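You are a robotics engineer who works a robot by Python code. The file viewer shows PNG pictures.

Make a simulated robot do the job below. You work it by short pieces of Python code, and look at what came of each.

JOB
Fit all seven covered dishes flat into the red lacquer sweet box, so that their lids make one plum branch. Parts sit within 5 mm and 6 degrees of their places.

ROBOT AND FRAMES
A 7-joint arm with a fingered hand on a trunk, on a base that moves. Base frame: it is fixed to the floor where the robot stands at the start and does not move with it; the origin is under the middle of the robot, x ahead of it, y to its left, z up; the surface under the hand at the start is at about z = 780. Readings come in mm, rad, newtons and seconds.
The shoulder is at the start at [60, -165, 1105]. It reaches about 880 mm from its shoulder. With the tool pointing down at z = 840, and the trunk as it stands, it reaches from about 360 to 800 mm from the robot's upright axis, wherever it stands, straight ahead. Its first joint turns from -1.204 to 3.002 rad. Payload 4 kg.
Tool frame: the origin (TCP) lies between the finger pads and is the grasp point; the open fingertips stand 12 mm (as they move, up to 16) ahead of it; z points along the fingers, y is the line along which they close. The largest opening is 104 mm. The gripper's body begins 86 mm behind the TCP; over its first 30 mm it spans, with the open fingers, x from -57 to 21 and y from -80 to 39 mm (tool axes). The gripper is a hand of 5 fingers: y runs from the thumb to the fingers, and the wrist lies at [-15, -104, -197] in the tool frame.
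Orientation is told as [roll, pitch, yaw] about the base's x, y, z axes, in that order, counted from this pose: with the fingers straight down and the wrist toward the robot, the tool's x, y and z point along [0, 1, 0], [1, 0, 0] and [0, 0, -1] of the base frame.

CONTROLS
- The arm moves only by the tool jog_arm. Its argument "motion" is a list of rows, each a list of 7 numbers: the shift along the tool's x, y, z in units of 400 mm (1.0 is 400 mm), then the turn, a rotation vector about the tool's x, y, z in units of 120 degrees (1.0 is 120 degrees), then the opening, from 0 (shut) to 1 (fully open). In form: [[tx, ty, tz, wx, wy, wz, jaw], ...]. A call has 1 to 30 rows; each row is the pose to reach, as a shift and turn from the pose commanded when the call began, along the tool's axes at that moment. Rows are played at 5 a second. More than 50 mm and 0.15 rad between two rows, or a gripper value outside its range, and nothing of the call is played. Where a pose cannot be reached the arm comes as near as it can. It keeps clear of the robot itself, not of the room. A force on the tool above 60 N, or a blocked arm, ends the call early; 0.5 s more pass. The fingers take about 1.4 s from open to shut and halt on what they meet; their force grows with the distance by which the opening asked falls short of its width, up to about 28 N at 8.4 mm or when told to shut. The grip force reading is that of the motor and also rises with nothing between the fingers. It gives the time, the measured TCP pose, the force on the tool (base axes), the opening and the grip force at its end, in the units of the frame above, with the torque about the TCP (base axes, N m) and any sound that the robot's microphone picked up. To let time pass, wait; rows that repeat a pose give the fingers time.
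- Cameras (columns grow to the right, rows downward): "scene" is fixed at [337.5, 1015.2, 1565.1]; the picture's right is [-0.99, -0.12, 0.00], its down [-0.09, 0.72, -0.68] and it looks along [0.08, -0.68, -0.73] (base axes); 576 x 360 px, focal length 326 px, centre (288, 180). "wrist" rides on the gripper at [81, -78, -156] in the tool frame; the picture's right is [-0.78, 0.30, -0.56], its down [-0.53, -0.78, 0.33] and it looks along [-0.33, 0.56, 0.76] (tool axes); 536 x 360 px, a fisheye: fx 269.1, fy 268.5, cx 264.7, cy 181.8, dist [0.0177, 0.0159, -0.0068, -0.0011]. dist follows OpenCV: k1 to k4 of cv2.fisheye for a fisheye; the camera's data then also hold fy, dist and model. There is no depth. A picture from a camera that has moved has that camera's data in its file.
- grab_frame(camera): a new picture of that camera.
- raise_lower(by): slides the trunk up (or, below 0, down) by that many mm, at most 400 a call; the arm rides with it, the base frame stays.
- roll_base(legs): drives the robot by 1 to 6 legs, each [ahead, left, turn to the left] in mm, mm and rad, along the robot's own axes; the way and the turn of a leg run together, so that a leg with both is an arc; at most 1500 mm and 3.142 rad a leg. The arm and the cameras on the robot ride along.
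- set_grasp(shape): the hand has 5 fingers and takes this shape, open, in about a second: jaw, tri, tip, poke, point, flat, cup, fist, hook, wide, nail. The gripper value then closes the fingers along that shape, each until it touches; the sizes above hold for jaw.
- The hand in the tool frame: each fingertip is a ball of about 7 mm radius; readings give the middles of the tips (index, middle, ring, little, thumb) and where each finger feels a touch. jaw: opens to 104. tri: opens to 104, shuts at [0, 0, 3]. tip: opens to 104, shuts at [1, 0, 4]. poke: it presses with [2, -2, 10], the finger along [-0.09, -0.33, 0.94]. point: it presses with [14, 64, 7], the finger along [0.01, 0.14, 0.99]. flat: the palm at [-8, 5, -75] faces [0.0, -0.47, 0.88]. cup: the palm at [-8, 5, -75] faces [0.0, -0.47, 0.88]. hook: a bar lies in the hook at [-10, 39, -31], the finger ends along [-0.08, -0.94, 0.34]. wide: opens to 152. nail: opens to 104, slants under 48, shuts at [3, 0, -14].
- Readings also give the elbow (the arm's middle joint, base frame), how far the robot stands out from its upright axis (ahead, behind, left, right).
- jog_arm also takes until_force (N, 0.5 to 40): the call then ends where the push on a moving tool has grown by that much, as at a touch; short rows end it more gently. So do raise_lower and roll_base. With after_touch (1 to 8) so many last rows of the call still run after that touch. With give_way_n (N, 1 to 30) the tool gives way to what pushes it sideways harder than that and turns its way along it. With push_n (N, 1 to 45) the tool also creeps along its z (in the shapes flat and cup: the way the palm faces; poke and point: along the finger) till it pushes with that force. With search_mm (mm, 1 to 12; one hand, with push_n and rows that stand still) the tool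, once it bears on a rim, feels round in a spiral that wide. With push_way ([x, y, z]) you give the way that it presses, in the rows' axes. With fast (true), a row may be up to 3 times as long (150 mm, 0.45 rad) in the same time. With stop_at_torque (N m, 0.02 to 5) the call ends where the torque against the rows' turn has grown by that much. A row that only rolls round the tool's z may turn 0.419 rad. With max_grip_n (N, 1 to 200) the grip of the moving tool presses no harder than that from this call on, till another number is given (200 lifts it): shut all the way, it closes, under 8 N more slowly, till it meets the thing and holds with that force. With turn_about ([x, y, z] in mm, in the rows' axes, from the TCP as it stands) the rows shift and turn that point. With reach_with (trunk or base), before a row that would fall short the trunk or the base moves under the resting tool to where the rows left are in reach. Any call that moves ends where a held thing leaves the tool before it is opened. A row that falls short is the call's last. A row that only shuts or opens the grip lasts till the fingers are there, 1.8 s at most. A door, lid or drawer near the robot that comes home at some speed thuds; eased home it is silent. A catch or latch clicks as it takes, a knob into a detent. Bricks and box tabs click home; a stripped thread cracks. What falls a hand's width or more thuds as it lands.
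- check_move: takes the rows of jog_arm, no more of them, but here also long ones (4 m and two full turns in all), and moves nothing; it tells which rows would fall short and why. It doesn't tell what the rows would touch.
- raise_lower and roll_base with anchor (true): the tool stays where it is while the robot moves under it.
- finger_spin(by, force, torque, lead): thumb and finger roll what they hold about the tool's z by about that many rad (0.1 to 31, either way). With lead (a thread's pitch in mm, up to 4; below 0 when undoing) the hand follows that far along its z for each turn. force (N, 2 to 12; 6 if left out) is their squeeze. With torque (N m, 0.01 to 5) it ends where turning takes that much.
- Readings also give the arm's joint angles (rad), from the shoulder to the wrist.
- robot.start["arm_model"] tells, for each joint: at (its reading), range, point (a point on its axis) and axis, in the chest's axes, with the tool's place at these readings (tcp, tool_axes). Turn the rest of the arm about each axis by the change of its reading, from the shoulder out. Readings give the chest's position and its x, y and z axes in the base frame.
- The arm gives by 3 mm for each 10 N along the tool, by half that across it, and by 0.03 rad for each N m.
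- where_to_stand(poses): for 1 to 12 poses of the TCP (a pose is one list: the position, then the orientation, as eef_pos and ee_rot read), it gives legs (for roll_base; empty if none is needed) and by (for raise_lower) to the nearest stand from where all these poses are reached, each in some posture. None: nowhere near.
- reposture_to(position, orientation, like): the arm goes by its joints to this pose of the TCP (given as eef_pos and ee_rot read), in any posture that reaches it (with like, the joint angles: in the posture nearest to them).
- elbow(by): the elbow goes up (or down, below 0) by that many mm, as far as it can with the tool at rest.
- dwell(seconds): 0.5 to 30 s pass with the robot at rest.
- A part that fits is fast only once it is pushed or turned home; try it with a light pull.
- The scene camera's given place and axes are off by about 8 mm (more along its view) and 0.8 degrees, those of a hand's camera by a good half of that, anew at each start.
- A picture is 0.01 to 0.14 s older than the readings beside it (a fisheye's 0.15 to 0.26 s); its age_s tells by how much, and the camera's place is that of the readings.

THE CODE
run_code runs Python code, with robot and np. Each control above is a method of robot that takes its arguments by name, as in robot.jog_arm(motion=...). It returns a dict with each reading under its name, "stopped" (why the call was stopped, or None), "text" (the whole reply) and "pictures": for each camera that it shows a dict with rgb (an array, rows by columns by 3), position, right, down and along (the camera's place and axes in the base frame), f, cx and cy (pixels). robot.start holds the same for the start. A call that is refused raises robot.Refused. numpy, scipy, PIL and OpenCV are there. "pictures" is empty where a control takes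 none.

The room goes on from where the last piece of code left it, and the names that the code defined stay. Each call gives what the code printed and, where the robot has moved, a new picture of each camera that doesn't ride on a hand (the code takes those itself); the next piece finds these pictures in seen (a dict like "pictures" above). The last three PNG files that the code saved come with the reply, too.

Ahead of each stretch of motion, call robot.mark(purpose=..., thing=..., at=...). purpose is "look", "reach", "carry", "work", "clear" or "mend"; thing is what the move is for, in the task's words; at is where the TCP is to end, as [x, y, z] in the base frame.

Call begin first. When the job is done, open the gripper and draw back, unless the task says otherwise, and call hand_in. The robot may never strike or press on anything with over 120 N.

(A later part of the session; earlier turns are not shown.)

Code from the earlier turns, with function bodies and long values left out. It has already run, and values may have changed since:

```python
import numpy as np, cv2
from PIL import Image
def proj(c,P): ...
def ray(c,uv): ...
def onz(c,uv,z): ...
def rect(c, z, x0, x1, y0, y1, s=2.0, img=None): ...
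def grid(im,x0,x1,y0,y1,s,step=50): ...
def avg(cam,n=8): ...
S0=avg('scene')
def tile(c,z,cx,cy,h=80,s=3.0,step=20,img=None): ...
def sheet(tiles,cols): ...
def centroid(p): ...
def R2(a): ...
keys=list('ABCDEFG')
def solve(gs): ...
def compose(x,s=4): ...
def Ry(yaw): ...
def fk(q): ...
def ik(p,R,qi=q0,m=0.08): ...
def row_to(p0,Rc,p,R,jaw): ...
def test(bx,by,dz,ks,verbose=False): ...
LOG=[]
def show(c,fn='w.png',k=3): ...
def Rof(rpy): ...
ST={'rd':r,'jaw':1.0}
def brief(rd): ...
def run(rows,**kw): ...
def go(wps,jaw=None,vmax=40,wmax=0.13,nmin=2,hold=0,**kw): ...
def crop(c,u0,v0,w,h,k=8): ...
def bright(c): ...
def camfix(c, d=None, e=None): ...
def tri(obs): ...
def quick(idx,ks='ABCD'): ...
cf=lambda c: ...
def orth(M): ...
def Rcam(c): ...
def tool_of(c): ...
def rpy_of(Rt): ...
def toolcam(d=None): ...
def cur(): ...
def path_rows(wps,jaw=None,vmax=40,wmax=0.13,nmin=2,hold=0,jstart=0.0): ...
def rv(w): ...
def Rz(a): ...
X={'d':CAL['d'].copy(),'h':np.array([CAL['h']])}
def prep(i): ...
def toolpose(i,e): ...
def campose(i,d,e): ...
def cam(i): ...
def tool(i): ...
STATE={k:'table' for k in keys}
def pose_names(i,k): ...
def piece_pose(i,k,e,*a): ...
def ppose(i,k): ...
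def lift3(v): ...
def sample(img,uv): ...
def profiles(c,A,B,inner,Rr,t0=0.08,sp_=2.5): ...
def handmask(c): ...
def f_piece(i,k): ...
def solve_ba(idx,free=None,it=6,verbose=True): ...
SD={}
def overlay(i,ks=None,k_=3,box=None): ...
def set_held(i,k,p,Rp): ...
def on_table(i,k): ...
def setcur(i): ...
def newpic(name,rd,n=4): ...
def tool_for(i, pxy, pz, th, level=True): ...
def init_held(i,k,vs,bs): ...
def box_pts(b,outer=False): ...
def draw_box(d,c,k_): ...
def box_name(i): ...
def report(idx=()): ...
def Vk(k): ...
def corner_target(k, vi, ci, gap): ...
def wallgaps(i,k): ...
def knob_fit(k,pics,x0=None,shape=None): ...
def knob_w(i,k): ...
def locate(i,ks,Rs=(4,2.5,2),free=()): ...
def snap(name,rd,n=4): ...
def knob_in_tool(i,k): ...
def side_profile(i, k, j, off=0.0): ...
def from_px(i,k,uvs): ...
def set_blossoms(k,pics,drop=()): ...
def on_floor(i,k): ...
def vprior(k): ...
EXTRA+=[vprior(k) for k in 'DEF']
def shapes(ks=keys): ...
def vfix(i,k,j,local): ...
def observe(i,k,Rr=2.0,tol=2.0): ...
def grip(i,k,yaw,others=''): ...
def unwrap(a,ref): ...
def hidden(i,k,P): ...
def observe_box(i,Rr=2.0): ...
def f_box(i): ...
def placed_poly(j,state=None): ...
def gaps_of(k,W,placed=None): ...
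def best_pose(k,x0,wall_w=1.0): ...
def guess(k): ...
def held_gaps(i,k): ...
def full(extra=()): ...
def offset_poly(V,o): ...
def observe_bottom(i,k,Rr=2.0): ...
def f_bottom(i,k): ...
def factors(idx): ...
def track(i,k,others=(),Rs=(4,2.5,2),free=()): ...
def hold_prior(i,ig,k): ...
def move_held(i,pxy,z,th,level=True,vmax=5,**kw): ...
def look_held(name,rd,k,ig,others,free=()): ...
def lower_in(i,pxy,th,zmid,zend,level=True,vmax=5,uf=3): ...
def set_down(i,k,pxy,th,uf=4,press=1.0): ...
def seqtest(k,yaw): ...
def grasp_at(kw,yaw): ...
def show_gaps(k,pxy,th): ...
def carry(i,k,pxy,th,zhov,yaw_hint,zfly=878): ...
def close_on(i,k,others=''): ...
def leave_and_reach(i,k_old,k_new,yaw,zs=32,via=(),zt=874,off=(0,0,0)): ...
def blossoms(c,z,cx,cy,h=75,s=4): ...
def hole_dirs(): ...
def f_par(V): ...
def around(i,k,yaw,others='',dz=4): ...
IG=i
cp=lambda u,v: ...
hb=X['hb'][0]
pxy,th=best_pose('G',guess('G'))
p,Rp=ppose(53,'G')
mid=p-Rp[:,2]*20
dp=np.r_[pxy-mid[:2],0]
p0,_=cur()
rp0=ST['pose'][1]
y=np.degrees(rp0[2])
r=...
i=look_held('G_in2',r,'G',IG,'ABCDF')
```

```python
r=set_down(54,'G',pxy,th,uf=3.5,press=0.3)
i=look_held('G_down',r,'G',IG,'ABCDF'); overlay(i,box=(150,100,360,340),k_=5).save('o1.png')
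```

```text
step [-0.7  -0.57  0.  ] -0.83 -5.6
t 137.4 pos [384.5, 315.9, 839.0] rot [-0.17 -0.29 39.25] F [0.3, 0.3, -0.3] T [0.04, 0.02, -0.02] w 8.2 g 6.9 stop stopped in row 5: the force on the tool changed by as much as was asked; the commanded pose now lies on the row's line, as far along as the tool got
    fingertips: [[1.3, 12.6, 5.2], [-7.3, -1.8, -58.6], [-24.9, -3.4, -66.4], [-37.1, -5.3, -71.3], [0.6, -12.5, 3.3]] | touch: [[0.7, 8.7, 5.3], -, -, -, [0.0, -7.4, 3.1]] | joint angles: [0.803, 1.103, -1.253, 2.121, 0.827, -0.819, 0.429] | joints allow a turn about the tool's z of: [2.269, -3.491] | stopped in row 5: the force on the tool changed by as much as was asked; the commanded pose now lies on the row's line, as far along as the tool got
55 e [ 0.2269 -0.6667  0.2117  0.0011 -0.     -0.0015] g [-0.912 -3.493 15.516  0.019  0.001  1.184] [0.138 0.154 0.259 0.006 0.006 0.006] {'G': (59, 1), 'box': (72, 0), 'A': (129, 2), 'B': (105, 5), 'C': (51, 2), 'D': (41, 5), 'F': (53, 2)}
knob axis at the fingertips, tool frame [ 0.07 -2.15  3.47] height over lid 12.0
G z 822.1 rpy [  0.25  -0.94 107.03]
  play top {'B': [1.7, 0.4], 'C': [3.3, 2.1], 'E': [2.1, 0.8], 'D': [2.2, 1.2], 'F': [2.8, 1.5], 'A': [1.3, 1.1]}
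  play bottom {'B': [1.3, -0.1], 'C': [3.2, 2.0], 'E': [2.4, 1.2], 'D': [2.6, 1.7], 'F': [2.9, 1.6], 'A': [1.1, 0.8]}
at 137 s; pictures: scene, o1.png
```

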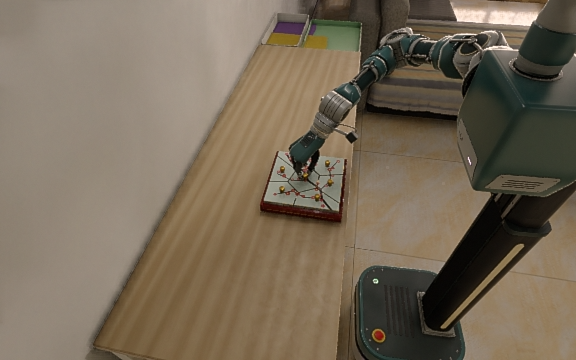

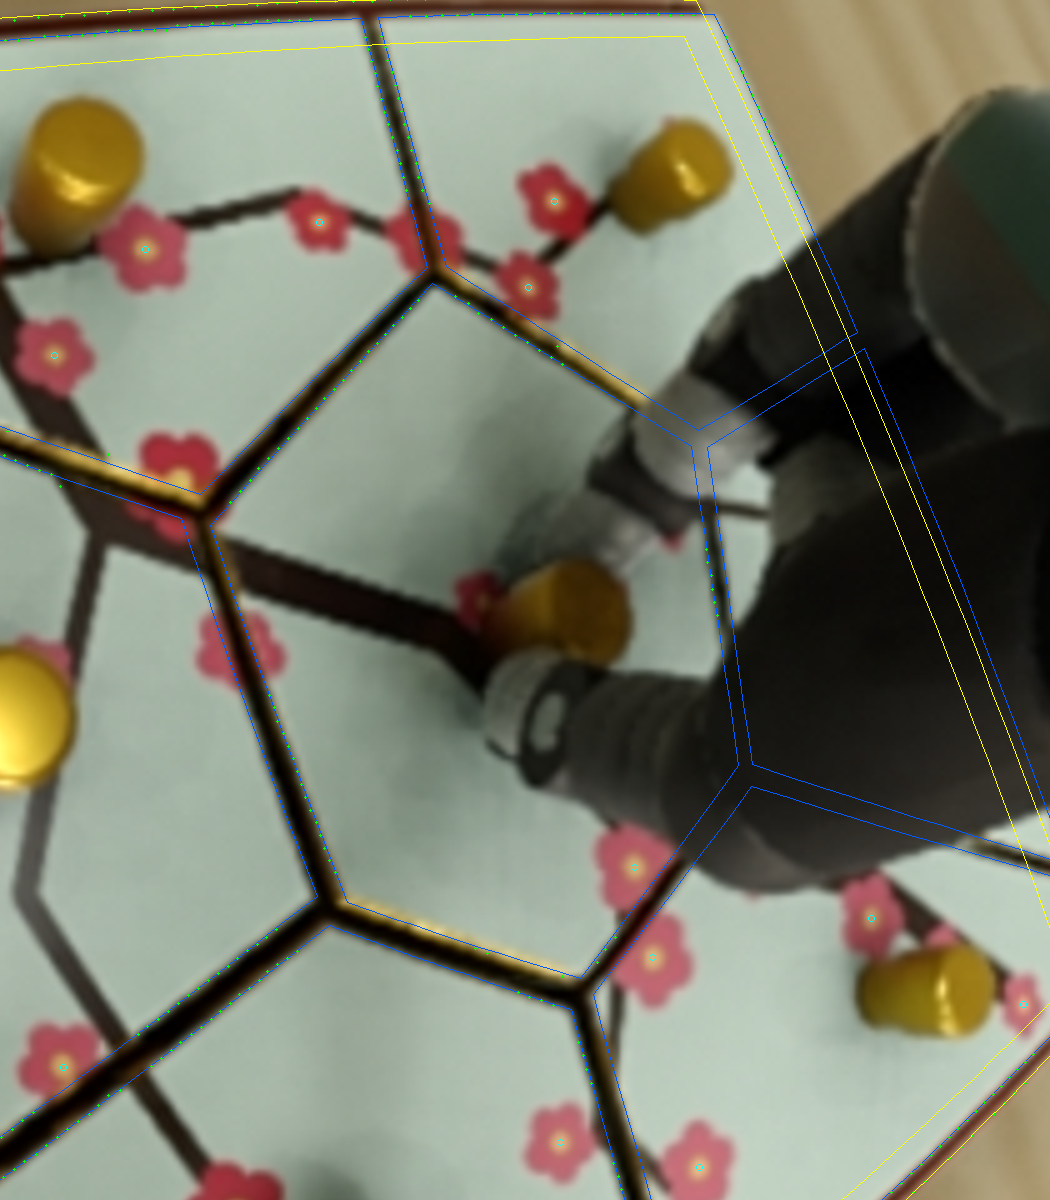

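```python
p,Rp=ppose(55,'G'); X['pG55']=np.r_[p[:2],np.arctan2(Rp[1,0],Rp[0,0])]
setcur(55); p0,Rc=cur(); y0=np.degrees(ST['pose'][1][2])
robot.mark(purpose='clear',thing='covered dish in the middle of the box',at=[450,265,975])
run([[0,0,0,0,0,0,0.25]]); STATE['G']='pG55'
r=go([(p0+[0,0,28],y0),(p0+[12,-10,70],y0),([450,265,975],y0)],jaw=1.0,vmax=30,hold=2) if False else run(path_rows([(p0+[0,0,28],y0),(p0+[12,-10,70],y0),([450,265,975],y0)],jaw=1.0,vmax=28,hold=2,jstart=0.35))
i=newpic('end',r); locate(i,keys,Rs=(5,3,2))
OLD={k:X[STATE[k]].copy() for k in keys}
for k in keys: X[f'p{k}end']=X[STATE[k]].copy(); LOG[i]['state'][k]=f'p{k}end'; STATE[k]=f'p{k}end'
locate(i,keys,Rs=(2,2),free=[f'p{k}end' for k in keys])
for k in keys:
    q=X[STATE[k]]; print(k,'moved',(q[:2]-OLD[k][:2]).round(1),np.degrees(q[2]-OLD[k][2]).round(1),{n:v.round(1).tolist() for n,v in gaps_of(k,placed_poly(k)).items()})
c=cam(i); b=X['box']
grid(rect(c,X['hb'][0],b[0]-140,b[0]+140,b[1]-140,b[1]+140,3.5,bright(c)),b[0]-140,b[0]+140,b[1]-140,b[1]+140,3.5,50).save('final_top.png'); show(LOG[i])
```

```text
t 139.1 pos [386.7, 315.8, 838.6] rot [-0.17 -0.17 39.25] F [-0.9, -0.5, 0.8] T [0.01, -0.01, 0.0] w 22.8 g 0.2 stop None
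    mean force: [-0.19, 0.32, 0.2] | fingertips: [[0.6, 20.7, 5.4], [-7.5, -4.1, -48.6], [-24.4, -6.1, -56.5], [-36.5, -7.4, -63.4], [-0.3, -21.5, 3.1]] | joint angles: [0.803, 1.1, -1.253, 2.117, 0.829, -0.819, 0.428] | joints allow a turn about the tool's z of: [2.269, -3.491]
t 141.4 pos [450.4, 266.6, 977.5] rot [-0.17 -0.17 39.25] F [0.0, 0.9, -0.7] T [0.02, 0.0, 0.01] w 98.7 g 0.1 stop None
    mean force: [-0.33, 0.3, 0.0] | fingertips: [[0.2, 58.9, 2.0], [-8.9, -3.8, -47.6], [-24.9, -6.3, -55.1], [-37.3, -8.1, -62.0], [0.3, -59.9, 1.2]] | joint angles: [1.084, 1.148, -1.086, 2.007, 1.325, -1.04, 0.131] | joints allow a turn about the tool's z of: [2.618, -3.142]
56 e [-0.0545 -0.7337 -1.0624 -0.0004 -0.0004 -0.0005] {'box': (133, 0), 'A': (84, 3), 'B': (76, 5), 'C': (70, 3), 'D': (64, 7), 'E': (81, 1), 'F': (86, 4), 'G': (69, 3)} tool [450.8 265.9 974.8] [-0.09 -0.14 39.19] []
56 e [-0.0004 -0.5462 -1.4471 -0.0011 -0.0004 -0.0005] {'box': (134, 0), 'A': (84, 3), 'B': (76, 5), 'C': (70, 3), 'D': (65, 7), 'E': (81, 1), 'F': (86, 4), 'G': (70, 3)} tool [450.8 266.1 974.4] [-0.12 -0.12 39.2 ] [array([306.407, 332.569,   0.175]), array([339.757, 390.468,   1.908]), array([446.649, 377.012,  -0.725]), array([418.54 , 234.03 ,  -0.341]), array([455.928, 301.697,   0.266]), array([317.241, 239.332,   2.83 ]), array([384.113, 312.83 ,   1.858])]
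A moved [ 0.1 -0. ] 0.1 {'w2': [0.1, 0.5], 'F': [2.0, 1.8], 'B': [1.0, 1.9], 'G': [1.8, 1.5]}
B moved [-0.  -0.2] 0.1 {'w2': [1.1, 1.0], 'w3': [0.8, 0.1], 'C': [1.4, 1.4], 'A': [1.9, 1.0], 'G': [0.7, 1.4]}
C moved [-0.2 -0.4] -0.2 {'w0': [-0.2, 0.3], 'w3': [0.1, 0.3], 'B': [1.4, 1.4], 'E': [1.1, 1.1], 'G': [1.3, 2.2]}
D moved [-0.2  0.3] 0.1 {'w0': [0.7, 0.6], 'w1': [0.6, 1.0], 'E': [1.3, 1.2], 'F': [2.4, 2.0], 'G': [1.1, 1.6]}
E moved [-0.2 -0.1] 0.2 {'w0': [0.1, 0.2], 'C': [1.1, 1.1], 'D': [1.2, 1.3], 'G': [0.5, 1.1]}
F moved [0.  0.1] 0.0 {'w1': [0.3, 0.5], 'w2': [-0.5, -0.4], 'D': [2.0, 2.4], 'A': [1.8, 2.0], 'G': [2.0, 2.9]}
G moved [0.5 0.1] -0.6 {'B': [1.5, 0.7], 'C': [2.2, 1.3], 'E': [1.1, 0.5], 'D': [1.6, 1.1], 'F': [2.9, 2.1], 'A': [1.5, 1.8]}
at 141 s; pictures: scene, final_top.png, w.png
```

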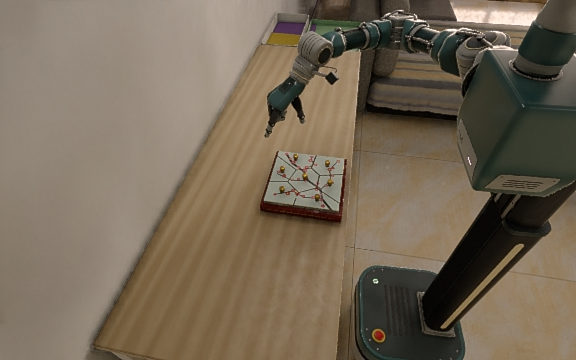

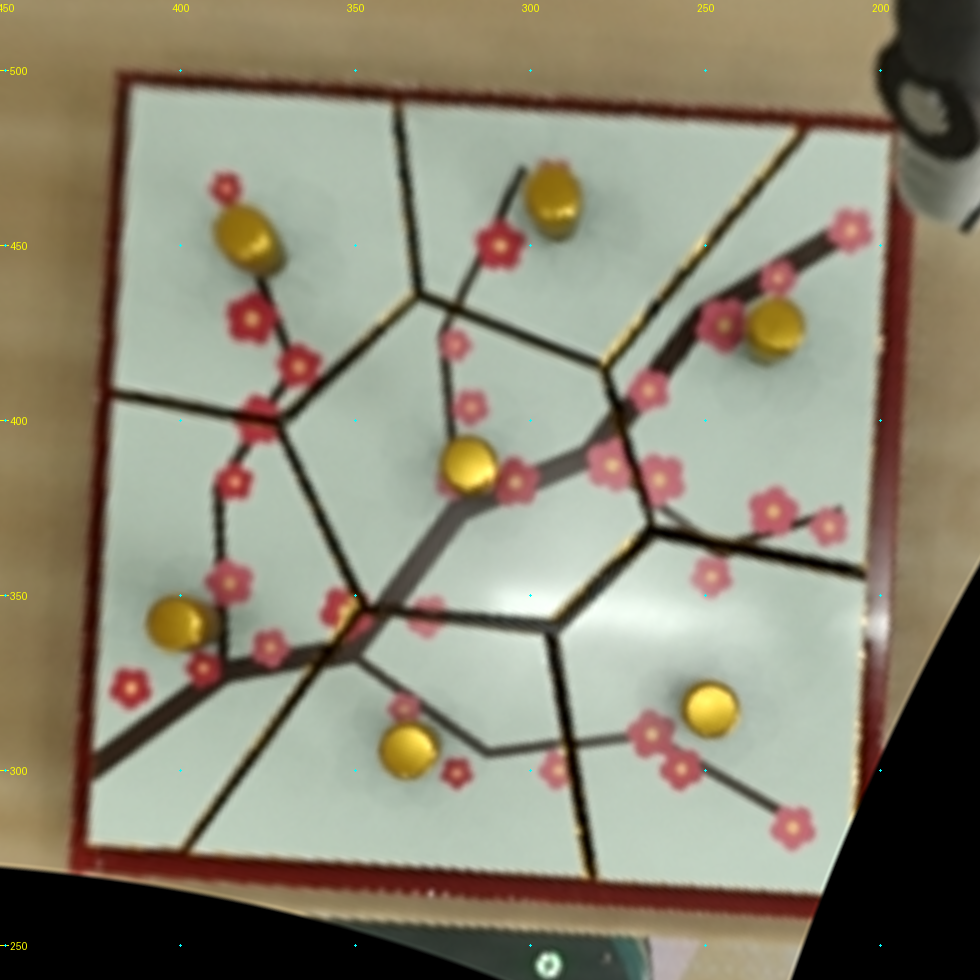

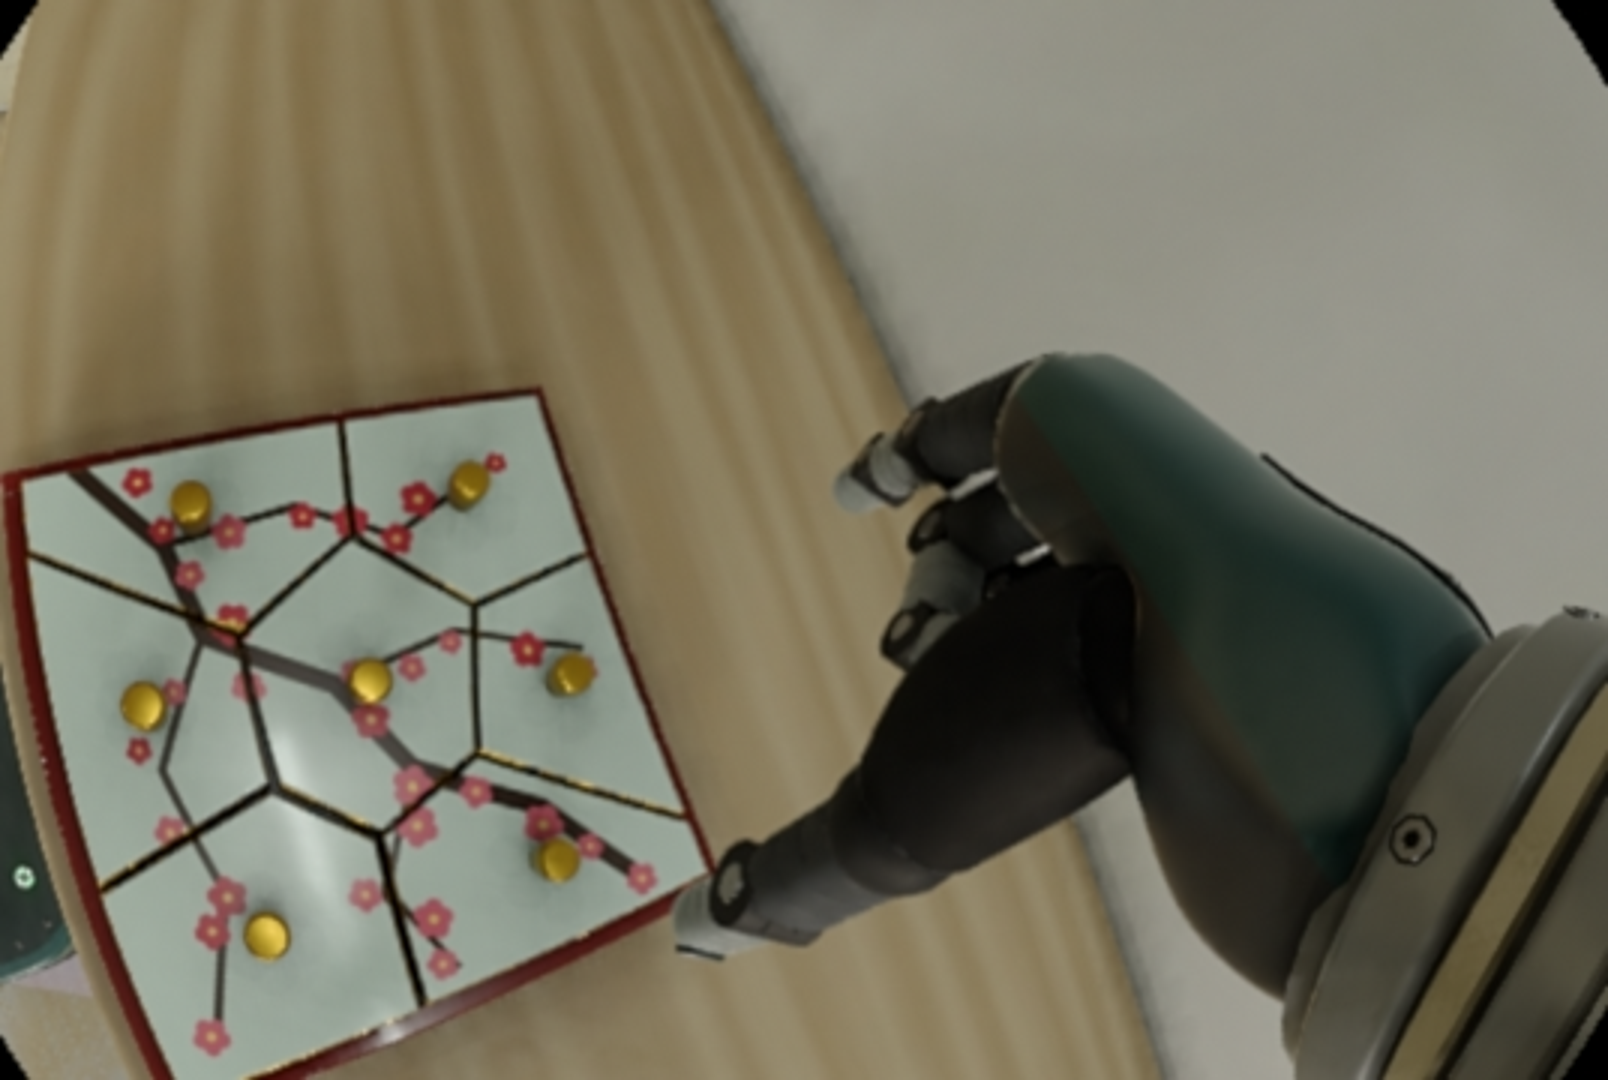

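```python
S1=avg('scene',4)
cr=lambda s:Image.fromarray(np.clip(s['rgb'][140:230,250:360]*1.3,0,255).astype(np.uint8)).resize((880,720),Image.LANCZOS)
sheet([cr(S0),cr(S1)],2).save('z.png')
# free height of each lid in the last wrist picture
for k in keys:
    hb0=X['hb'].copy(); q0_=X[STATE[k]].copy(); keep=LOG[56]['obs']; LOG[56]['obs']={k:keep[k]}; ex=EXTRA[:]; EXTRA.clear()
    solve_ba([56],free=['hb',STATE[k]],verbose=False); print(k,round(float(X['hb'][0]-hb0[0]),1),'+-',SD['hb'].round(1))
    LOG[56]['obs']=keep; X['hb']=hb0; X[STATE[k]]=q0_; EXTRA.extend(ex)
```

```text
A 1.3 +- [0.5]
B 0.0 +- [0.5]
C 1.2 +- [0.6]
D -0.4 +- [0.4]
E 2.7 +- [0.7]
F 0.7 +- [0.3]
G 0.0 +- [0.5]
at 141 s; pictures: z.png
```

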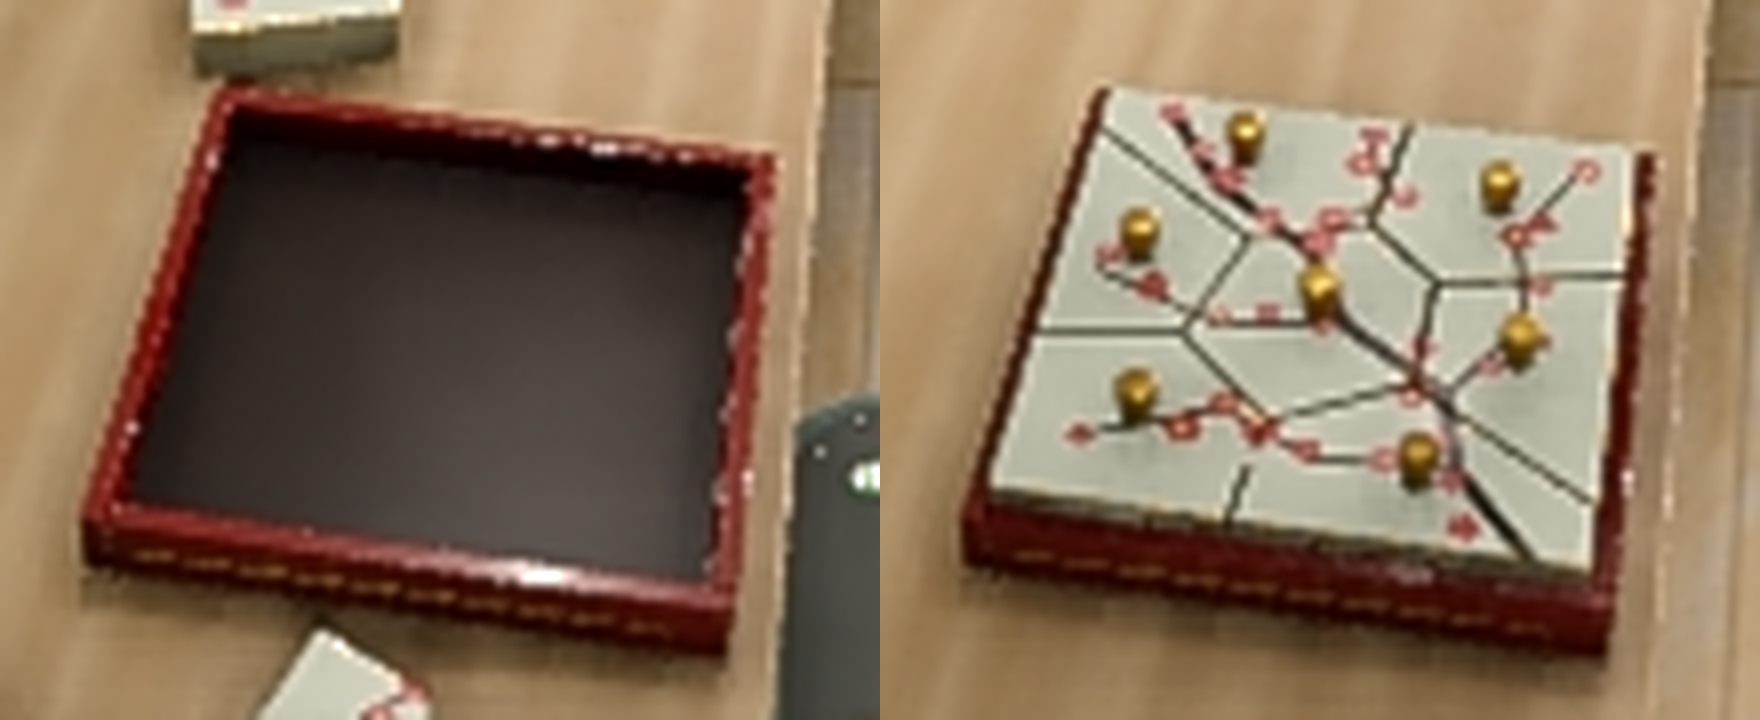

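Request:
hand_in()

```text
Handed in.
```

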